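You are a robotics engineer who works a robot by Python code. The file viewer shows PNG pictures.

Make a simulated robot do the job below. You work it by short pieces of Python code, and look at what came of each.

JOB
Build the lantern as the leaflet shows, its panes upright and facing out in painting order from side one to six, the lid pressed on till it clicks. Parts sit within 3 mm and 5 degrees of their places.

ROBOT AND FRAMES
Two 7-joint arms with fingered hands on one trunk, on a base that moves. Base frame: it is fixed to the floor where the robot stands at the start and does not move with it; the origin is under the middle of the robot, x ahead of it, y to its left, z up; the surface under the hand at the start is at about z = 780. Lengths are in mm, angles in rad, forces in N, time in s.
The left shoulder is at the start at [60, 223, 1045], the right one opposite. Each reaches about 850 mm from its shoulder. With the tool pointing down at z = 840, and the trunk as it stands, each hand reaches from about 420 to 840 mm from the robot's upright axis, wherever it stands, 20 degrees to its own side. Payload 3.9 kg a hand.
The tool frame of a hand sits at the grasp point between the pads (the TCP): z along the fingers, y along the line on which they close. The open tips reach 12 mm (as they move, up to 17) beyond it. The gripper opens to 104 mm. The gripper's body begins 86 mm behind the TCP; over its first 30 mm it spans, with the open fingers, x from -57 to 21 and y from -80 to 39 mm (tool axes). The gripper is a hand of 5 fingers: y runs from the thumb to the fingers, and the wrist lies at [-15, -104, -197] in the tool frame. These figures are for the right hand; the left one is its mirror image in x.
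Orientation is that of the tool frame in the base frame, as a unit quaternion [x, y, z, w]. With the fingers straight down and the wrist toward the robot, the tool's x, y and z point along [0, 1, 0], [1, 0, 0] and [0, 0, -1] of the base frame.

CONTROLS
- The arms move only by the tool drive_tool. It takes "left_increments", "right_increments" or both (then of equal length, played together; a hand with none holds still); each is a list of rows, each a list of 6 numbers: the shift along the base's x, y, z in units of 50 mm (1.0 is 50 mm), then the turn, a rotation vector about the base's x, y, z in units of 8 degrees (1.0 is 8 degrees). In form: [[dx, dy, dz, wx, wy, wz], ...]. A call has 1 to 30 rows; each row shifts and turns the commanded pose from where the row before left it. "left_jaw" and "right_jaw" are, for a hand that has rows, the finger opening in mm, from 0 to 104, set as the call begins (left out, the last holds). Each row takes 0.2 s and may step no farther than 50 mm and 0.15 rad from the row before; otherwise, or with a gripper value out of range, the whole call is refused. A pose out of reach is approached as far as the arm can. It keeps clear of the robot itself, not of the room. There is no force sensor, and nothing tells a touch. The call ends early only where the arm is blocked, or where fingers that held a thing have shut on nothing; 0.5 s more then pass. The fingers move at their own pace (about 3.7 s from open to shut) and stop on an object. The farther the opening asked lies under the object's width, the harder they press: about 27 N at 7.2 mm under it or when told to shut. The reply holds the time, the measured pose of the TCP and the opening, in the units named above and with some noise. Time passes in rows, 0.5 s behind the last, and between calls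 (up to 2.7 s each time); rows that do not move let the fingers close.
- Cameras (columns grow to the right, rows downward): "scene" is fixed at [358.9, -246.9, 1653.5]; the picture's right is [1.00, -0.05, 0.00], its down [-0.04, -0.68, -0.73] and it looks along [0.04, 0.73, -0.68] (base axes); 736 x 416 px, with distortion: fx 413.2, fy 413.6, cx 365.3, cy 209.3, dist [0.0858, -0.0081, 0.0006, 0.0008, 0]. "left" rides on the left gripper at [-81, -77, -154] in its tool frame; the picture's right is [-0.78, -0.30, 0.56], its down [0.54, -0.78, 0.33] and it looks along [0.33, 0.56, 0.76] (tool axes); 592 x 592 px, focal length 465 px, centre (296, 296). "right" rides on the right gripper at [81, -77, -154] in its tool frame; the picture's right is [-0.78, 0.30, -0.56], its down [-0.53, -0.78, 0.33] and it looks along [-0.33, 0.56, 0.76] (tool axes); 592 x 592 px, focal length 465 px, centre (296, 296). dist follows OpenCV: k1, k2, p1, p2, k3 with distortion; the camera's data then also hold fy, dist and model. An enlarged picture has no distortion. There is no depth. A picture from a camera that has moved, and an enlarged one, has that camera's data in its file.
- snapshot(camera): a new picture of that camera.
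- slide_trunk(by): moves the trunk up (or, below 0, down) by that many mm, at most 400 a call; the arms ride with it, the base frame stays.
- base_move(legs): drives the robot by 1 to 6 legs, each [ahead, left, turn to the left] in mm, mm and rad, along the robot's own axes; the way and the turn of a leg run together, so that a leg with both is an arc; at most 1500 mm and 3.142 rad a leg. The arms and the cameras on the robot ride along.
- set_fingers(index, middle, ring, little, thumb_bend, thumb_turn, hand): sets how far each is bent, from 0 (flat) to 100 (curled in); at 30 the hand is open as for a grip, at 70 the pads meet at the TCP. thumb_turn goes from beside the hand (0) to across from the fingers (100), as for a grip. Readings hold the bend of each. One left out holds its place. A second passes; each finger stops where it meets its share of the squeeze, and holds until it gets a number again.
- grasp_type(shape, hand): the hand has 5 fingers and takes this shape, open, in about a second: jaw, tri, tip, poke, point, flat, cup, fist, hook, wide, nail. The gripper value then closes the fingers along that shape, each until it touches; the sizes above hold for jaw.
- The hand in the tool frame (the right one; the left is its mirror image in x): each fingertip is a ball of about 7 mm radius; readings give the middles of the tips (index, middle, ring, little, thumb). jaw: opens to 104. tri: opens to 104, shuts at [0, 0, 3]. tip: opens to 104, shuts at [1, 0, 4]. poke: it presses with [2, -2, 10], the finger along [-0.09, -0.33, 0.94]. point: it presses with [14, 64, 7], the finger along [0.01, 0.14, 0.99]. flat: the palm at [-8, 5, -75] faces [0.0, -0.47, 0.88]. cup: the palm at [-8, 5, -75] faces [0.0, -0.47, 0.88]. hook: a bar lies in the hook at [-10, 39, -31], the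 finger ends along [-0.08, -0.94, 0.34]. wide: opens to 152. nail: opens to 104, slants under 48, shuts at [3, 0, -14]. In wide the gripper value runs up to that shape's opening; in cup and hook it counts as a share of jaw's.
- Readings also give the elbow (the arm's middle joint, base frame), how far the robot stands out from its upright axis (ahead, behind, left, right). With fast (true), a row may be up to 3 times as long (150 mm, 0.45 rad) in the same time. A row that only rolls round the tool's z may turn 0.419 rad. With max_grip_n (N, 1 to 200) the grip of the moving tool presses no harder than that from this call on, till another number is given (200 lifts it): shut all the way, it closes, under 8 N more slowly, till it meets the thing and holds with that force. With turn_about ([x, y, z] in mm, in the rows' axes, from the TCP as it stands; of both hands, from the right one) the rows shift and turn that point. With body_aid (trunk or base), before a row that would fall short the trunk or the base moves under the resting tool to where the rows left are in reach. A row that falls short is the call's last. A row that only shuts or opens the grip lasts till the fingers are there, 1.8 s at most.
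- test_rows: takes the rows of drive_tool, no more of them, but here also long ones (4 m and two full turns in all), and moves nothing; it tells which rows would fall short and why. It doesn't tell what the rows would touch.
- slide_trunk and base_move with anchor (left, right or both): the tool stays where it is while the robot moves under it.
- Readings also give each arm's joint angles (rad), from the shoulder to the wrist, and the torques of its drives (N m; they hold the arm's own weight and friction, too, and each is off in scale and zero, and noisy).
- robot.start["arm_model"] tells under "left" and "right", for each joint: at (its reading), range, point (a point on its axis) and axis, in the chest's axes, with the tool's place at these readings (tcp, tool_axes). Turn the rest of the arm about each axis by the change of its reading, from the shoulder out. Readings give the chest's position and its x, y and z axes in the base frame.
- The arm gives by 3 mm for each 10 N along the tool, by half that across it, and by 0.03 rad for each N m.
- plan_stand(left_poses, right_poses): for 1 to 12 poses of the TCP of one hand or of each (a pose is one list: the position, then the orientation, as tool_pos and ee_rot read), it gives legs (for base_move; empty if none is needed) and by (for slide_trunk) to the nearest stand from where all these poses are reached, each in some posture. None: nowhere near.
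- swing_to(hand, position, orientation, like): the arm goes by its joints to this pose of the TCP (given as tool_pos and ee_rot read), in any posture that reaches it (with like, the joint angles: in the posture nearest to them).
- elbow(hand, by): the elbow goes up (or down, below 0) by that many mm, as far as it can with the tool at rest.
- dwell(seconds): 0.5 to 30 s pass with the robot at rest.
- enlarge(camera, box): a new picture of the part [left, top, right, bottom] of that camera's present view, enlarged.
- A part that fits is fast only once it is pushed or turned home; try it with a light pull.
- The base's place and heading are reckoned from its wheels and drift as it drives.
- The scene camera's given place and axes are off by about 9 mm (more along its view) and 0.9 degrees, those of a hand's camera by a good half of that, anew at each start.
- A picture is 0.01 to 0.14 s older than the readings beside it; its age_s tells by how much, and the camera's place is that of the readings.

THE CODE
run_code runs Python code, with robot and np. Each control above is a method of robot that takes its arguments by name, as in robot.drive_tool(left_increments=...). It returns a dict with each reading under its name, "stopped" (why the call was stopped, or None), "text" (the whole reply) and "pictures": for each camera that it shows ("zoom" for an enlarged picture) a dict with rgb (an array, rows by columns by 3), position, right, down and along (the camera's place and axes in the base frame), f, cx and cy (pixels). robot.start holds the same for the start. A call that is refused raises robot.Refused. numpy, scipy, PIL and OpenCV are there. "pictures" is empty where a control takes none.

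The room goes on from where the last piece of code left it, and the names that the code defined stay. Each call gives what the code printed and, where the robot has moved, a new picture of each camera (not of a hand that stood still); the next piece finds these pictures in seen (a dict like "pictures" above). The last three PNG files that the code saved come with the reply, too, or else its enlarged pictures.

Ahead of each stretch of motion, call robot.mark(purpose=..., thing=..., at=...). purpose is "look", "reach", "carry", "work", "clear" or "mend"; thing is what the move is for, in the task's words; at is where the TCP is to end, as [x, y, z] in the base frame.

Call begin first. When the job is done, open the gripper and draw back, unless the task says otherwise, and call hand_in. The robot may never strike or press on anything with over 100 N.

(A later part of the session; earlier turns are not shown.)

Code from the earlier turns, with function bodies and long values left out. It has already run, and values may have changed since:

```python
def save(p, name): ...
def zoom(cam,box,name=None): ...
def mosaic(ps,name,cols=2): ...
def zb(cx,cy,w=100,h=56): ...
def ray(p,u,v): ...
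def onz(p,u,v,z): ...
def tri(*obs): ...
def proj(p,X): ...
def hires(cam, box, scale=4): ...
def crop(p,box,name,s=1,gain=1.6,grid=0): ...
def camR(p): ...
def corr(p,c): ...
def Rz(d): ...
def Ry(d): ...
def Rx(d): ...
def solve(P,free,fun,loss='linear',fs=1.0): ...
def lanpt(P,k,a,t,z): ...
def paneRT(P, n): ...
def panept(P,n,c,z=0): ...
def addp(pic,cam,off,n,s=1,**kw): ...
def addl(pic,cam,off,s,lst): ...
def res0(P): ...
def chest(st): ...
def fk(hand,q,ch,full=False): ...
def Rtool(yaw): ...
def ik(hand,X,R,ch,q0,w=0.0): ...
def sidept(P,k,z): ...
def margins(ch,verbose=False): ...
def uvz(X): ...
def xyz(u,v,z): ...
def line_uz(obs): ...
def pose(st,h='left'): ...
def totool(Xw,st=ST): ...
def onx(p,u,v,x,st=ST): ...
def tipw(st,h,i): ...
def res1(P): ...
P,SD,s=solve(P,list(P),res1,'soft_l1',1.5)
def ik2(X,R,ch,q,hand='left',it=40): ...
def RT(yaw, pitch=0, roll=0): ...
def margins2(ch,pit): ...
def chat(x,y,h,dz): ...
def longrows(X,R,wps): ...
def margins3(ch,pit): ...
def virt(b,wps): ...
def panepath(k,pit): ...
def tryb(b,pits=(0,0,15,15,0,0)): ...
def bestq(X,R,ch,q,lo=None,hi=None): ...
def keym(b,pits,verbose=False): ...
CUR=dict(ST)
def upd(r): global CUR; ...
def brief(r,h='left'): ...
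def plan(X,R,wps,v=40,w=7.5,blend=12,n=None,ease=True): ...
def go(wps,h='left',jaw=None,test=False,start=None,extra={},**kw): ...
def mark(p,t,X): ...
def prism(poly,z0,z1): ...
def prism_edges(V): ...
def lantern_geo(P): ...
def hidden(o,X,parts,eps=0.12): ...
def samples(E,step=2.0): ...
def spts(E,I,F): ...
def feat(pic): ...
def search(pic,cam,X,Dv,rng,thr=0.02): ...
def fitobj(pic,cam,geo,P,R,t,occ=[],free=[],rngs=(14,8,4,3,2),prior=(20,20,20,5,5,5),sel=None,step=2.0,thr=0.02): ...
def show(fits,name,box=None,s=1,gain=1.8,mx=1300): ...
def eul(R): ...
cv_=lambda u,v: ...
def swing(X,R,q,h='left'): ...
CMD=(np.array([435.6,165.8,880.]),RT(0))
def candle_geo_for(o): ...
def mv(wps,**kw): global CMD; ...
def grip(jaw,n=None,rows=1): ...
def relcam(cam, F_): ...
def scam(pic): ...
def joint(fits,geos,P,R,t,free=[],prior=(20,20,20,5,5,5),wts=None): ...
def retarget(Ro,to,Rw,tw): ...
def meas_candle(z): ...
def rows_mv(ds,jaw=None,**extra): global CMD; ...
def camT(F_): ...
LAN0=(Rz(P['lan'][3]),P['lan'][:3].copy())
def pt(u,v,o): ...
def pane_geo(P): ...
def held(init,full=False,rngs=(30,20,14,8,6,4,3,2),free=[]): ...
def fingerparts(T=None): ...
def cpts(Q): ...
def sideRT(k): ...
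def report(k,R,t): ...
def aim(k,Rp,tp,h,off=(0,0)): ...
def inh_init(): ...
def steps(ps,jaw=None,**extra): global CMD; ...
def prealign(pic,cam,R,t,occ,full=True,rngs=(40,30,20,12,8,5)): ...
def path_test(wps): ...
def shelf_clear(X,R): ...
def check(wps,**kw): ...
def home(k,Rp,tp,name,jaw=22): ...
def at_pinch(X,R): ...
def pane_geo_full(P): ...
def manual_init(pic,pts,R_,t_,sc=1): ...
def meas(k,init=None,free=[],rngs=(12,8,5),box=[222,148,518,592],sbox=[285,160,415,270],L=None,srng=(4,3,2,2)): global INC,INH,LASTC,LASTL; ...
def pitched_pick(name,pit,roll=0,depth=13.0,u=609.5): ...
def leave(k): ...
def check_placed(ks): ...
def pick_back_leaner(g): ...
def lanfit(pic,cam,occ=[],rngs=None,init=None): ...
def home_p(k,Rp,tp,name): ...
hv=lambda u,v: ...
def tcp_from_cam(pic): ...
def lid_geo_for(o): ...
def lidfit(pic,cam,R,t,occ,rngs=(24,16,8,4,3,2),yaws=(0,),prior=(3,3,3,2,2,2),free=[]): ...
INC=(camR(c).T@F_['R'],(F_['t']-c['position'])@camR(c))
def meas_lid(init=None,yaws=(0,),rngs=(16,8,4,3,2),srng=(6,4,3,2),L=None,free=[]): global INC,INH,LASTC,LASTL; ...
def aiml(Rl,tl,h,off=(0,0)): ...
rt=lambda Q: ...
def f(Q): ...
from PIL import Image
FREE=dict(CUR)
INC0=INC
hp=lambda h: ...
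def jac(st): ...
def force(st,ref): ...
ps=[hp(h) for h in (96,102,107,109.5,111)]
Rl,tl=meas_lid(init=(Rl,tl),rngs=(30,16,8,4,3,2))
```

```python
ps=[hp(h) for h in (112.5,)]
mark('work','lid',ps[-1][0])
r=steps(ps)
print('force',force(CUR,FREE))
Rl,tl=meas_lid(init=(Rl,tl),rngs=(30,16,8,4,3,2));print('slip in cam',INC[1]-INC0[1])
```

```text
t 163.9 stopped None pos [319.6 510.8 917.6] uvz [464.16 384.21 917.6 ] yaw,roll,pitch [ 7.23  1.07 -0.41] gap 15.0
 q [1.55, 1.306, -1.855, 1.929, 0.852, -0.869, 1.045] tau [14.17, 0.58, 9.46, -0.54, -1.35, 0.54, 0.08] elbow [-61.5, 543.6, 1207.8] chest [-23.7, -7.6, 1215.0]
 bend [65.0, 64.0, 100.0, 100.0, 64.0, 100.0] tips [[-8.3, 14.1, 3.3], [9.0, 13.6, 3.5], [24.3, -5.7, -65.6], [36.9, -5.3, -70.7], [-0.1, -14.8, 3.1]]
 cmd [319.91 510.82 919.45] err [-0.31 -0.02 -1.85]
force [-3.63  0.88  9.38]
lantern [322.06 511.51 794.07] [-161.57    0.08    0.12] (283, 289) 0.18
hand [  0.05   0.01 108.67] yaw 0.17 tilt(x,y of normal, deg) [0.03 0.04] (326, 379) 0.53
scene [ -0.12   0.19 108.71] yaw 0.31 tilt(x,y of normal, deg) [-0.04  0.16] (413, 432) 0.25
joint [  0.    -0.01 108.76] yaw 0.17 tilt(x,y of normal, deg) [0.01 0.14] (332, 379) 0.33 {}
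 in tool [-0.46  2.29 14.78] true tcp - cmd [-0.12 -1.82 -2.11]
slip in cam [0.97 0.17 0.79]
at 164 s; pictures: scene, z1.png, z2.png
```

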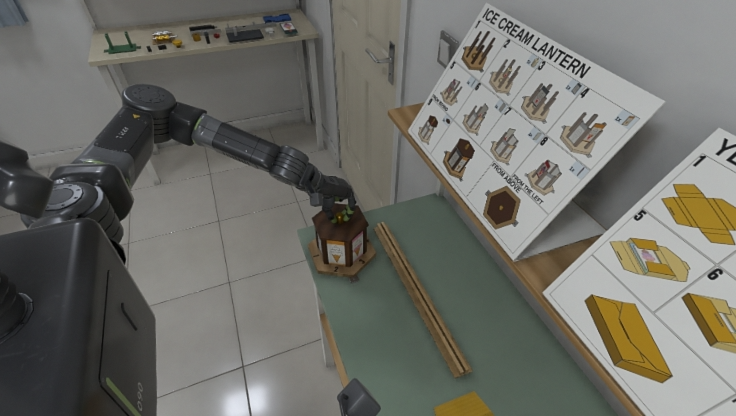

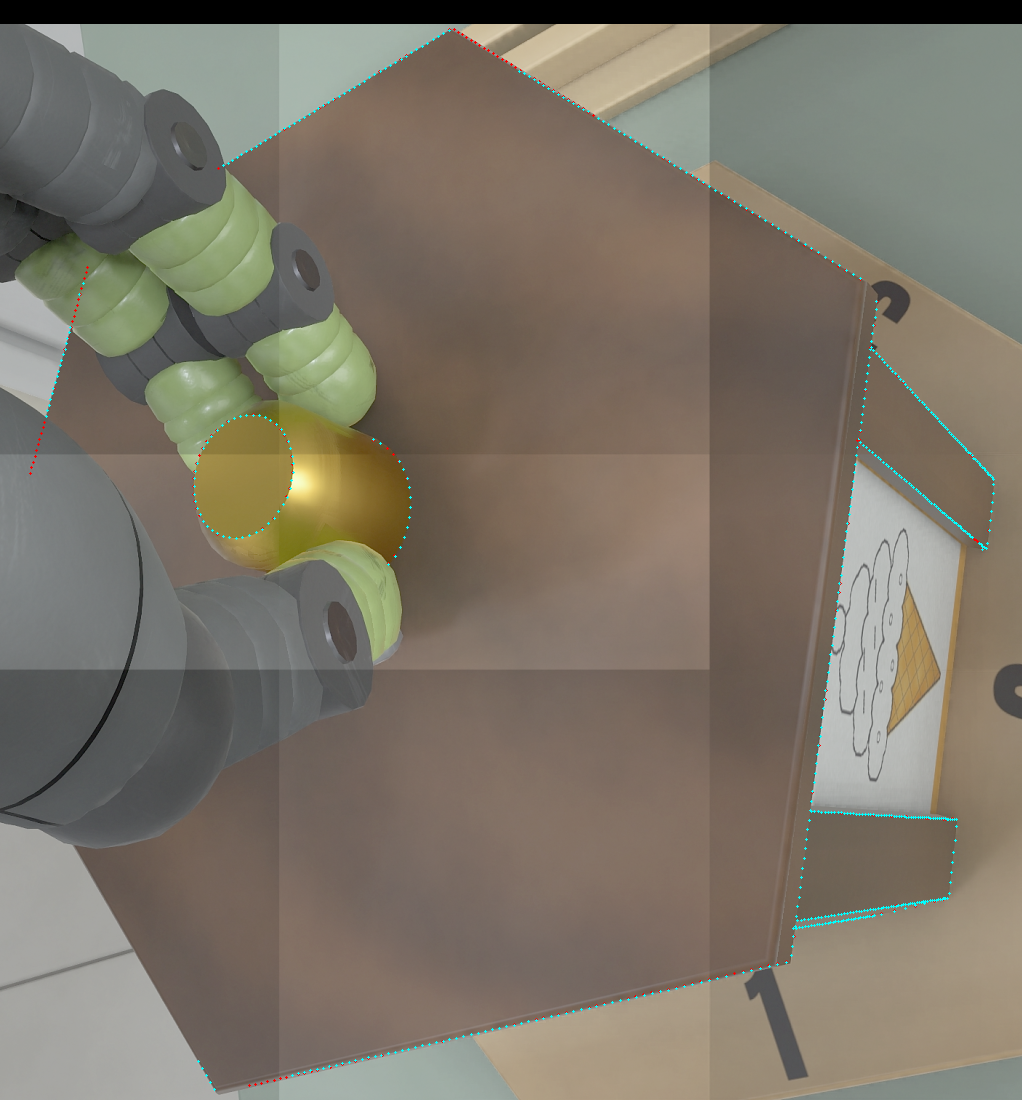

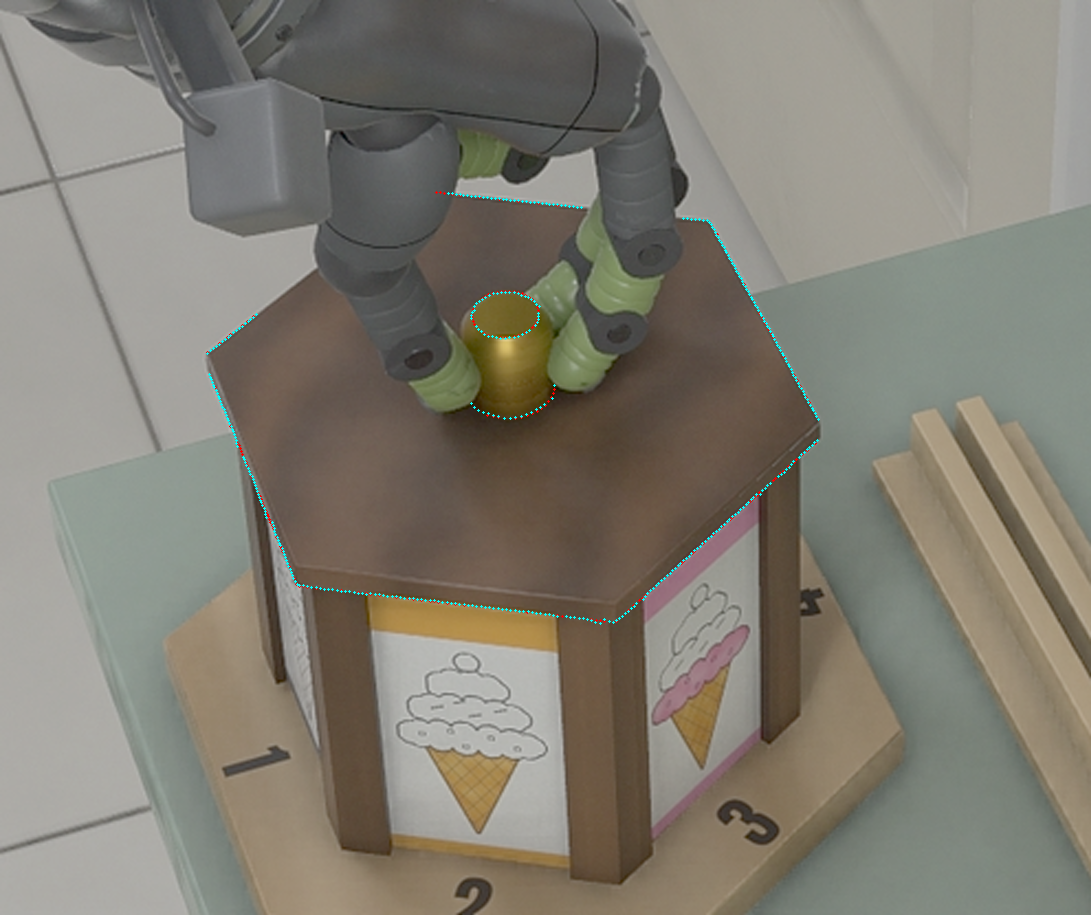

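```python
X,R=CMD
Xe=xyz(420,392,1045);d=Xe-X
ps=[(X,R),(X,R),(X+[0,0,2],R),(X+[0,0,10],R),(X+[0,0,26],R),(X+d*[.1,.1,0]+[0,0,50],R),(X+d*[.35,.35,0]+[0,0,77],R),(X+d*[.65,.65,0]+[0,0,102],R),(X+d*[.9,.9,0]+[0,0,119],R),(Xe,R)]
print(shelf_clear(Xe,R))
mark('clear','lid',Xe)
r=steps(ps,jaw=80)
S=zoom('scene',[288,195,398,285]);s=scam(S)
F2=lidfit(S,s,Rl,tl,fingerparts(),rngs=(6,3,2),prior=(.5,)*6)
print(F2['t']-LAN0[1],eul(F2['R'])[0]-18.33,np.degrees(F2['R'][:2,2]),F2['N'])
Image.fromarray(S['rgb']).resize((1288,728)).save('a1.png')
Z=zoom('scene',[405,0,670,265]);Image.fromarray(Z['rgb']).resize((1472,832)).save('a2.png')
Z=zoom('scene',[410,105,535,235]);Image.fromarray(Z['rgb']).resize((1472,832)).save('a3.png')
```

```text
(173, 9)
t 168.5 stopped None pos [ 275.   504.7 1046. ] uvz [ 419.91  392.46 1046.  ] yaw,roll,pitch [ 7.33  1.07 -0.41] gap 78.4
 q [1.754, 1.482, -1.653, 2.11, 1.152, -1.176, 0.82] tau [8.76, -3.31, 6.36, -1.21, -0.51, 0.49, 0.02] elbow [-119.1, 536.5, 1222.4] chest [-23.8, -7.2, 1215.0]
 bend [39.0, 40.0, 95.0, 96.0, 40.0, 99.0] tips [[-8.7, 46.4, 4.0], [9.3, 47.2, 4.4], [25.7, -6.6, -54.8], [35.9, -7.7, -61.8], [0.0, -47.9, 3.2]]
 cmd [ 275.23  504.29 1045.  ] err [-0.23  0.41  1.  ]
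[ -0.06   0.24 108.67] 0.25376898104532586 [-0.1   0.19] (513, 524)
at 168 s; pictures: scene, left, a1.png, a2.png, a3.png
```

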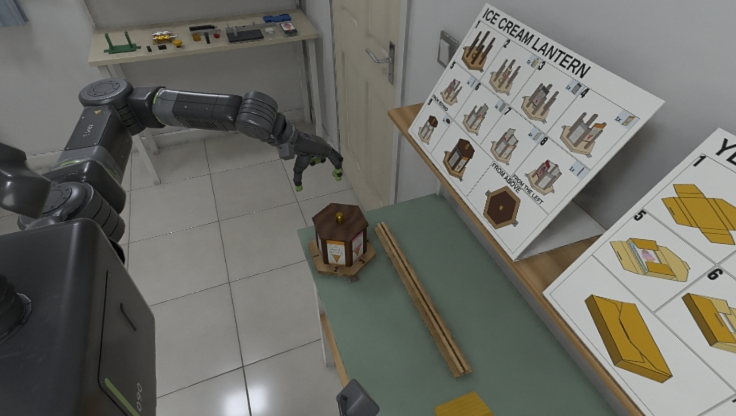

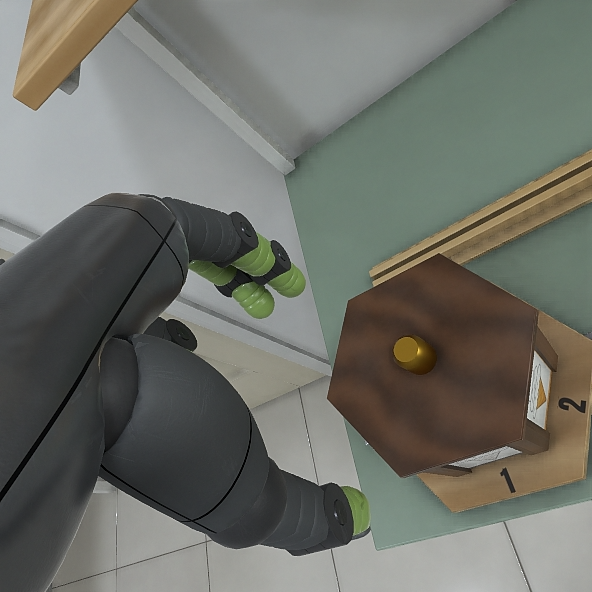

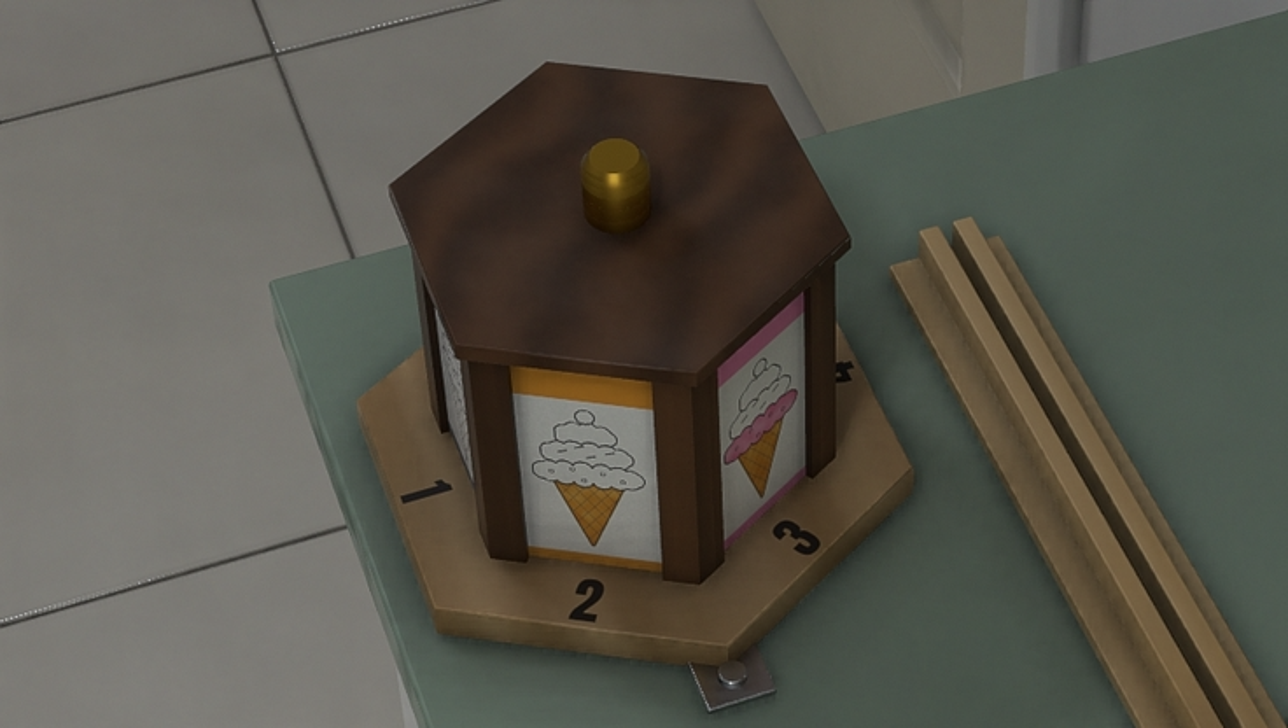

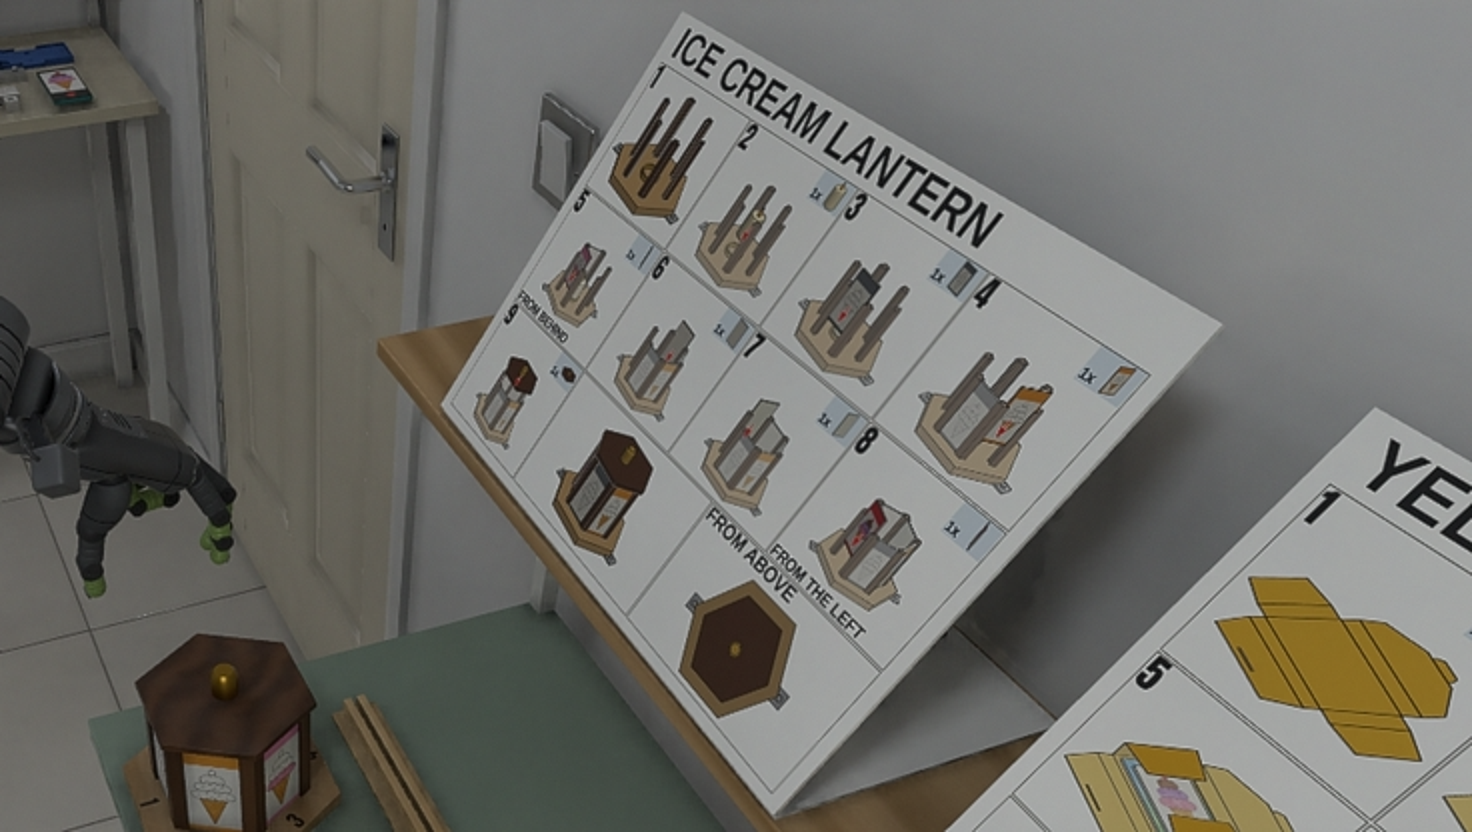

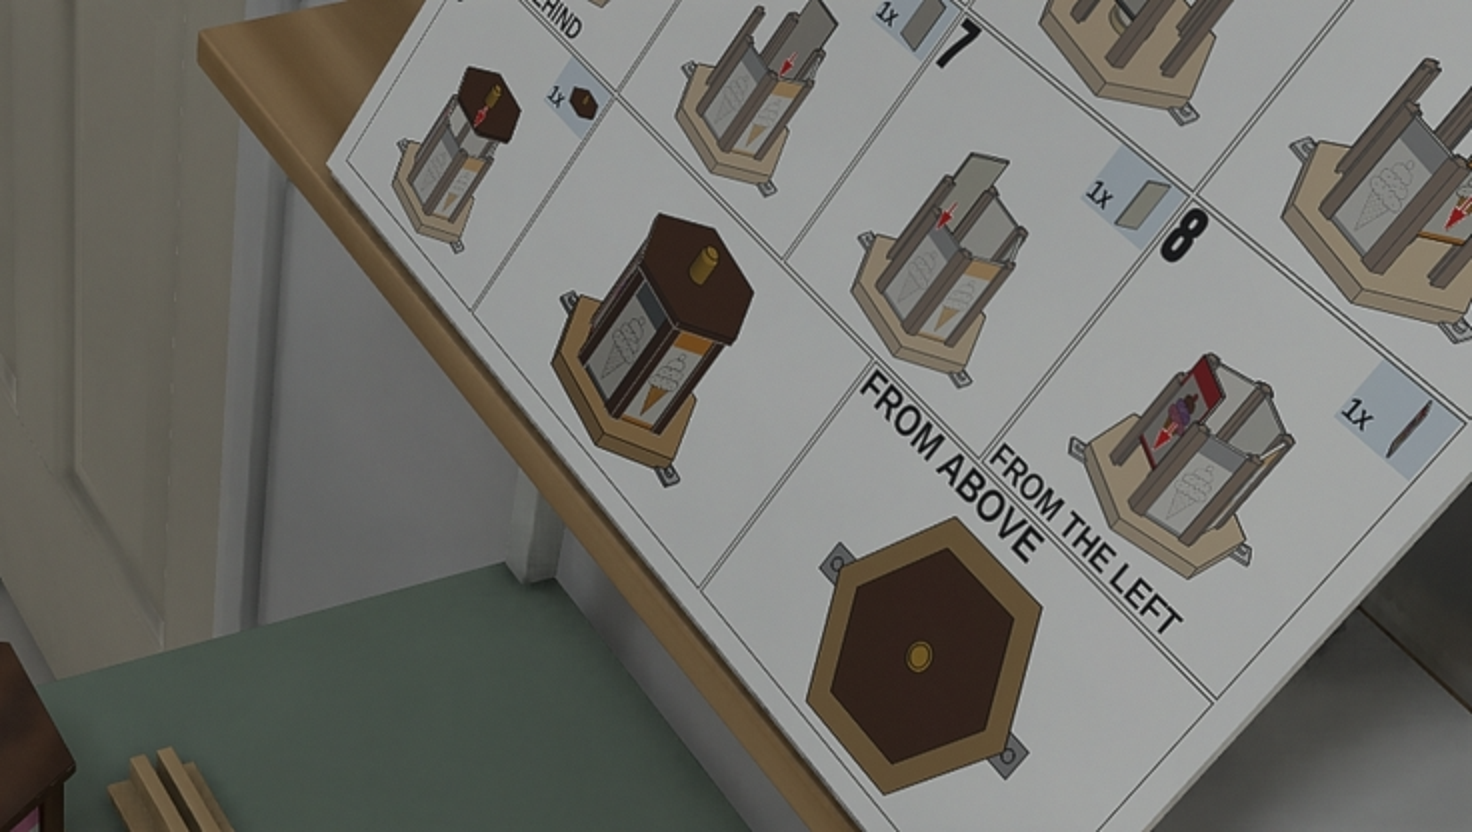

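```python
a=robot.start['pictures']['scene']['rgb'];b=robot.snapshot(camera='scene')['pictures']['scene']['rgb']
Image.fromarray(np.vstack([a,b])).resize((1178,1331)).save('a1.png')
Z=zoom('left',[400,320,592,512]);Image.fromarray(Z['rgb']).resize((900,900)).save('a2.png')
```

```text
at 168 s; pictures: a1.png, a2.png
```

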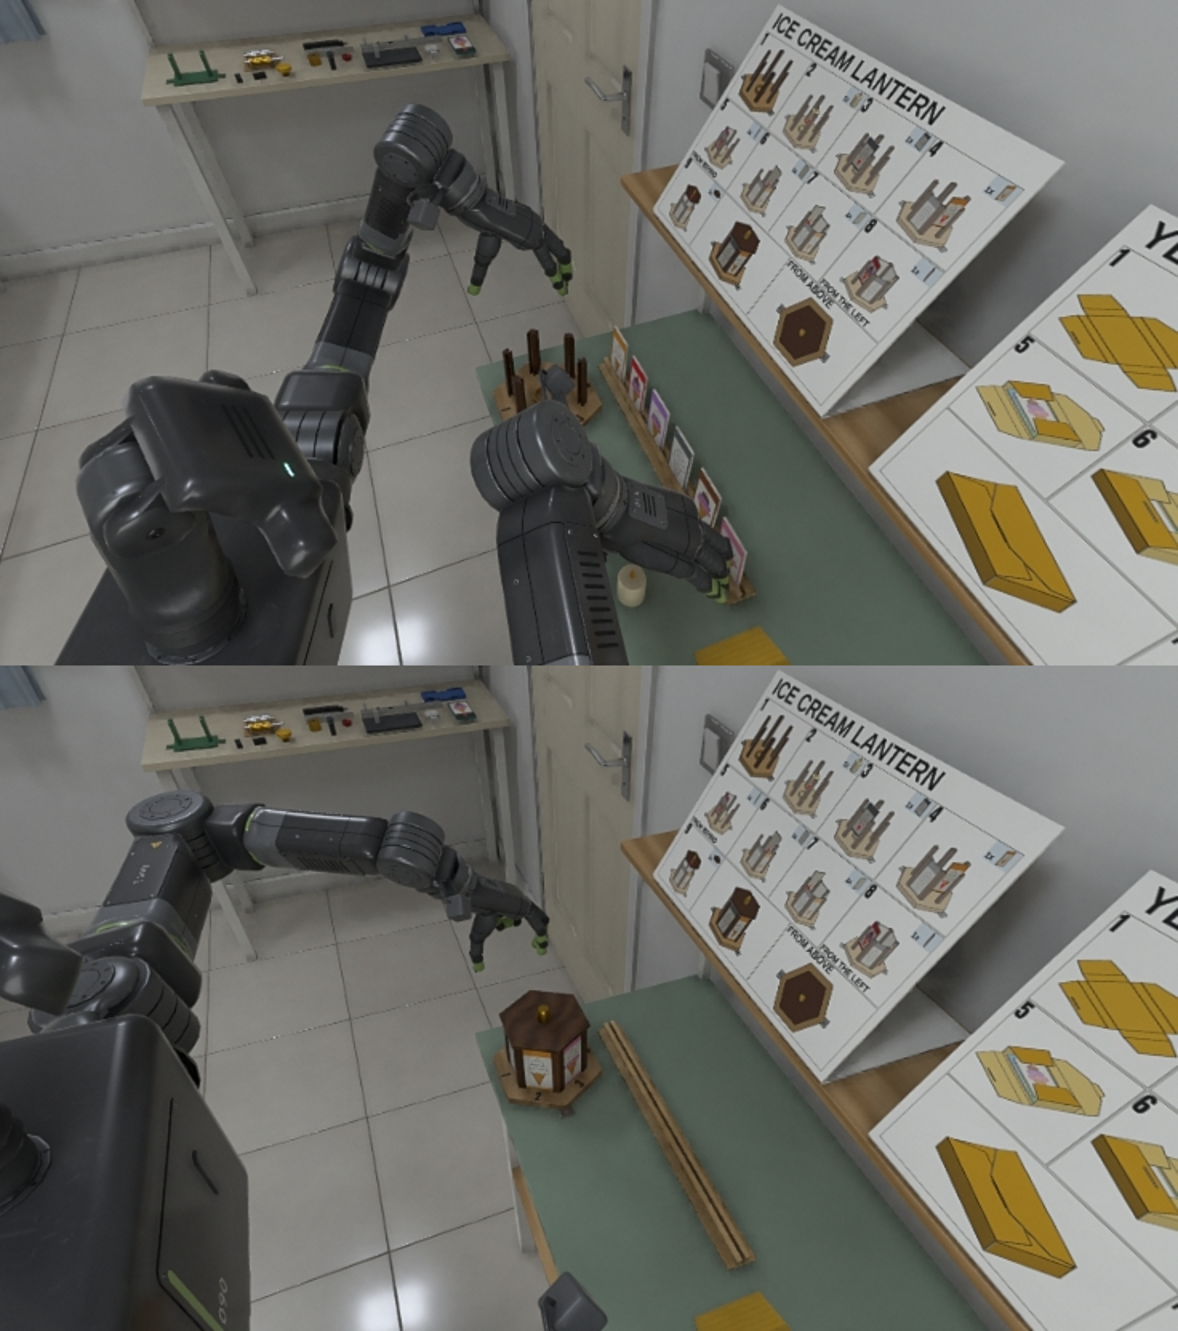

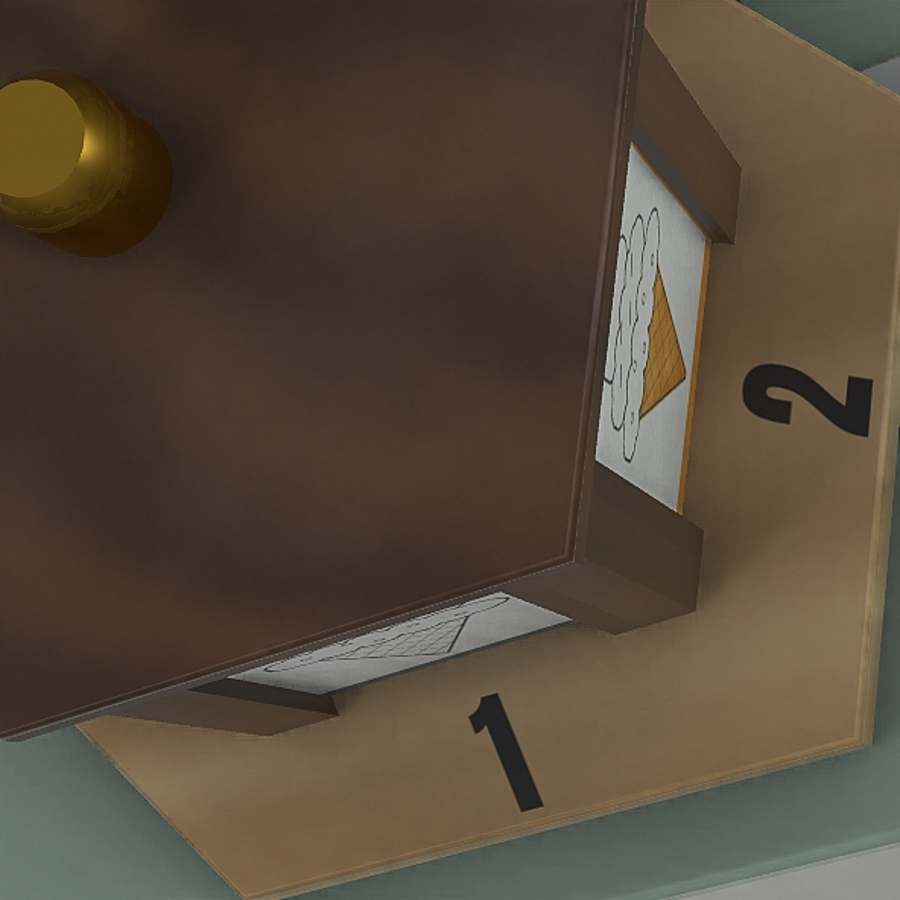

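Request:
hand_in()

```text
Handed in.
```

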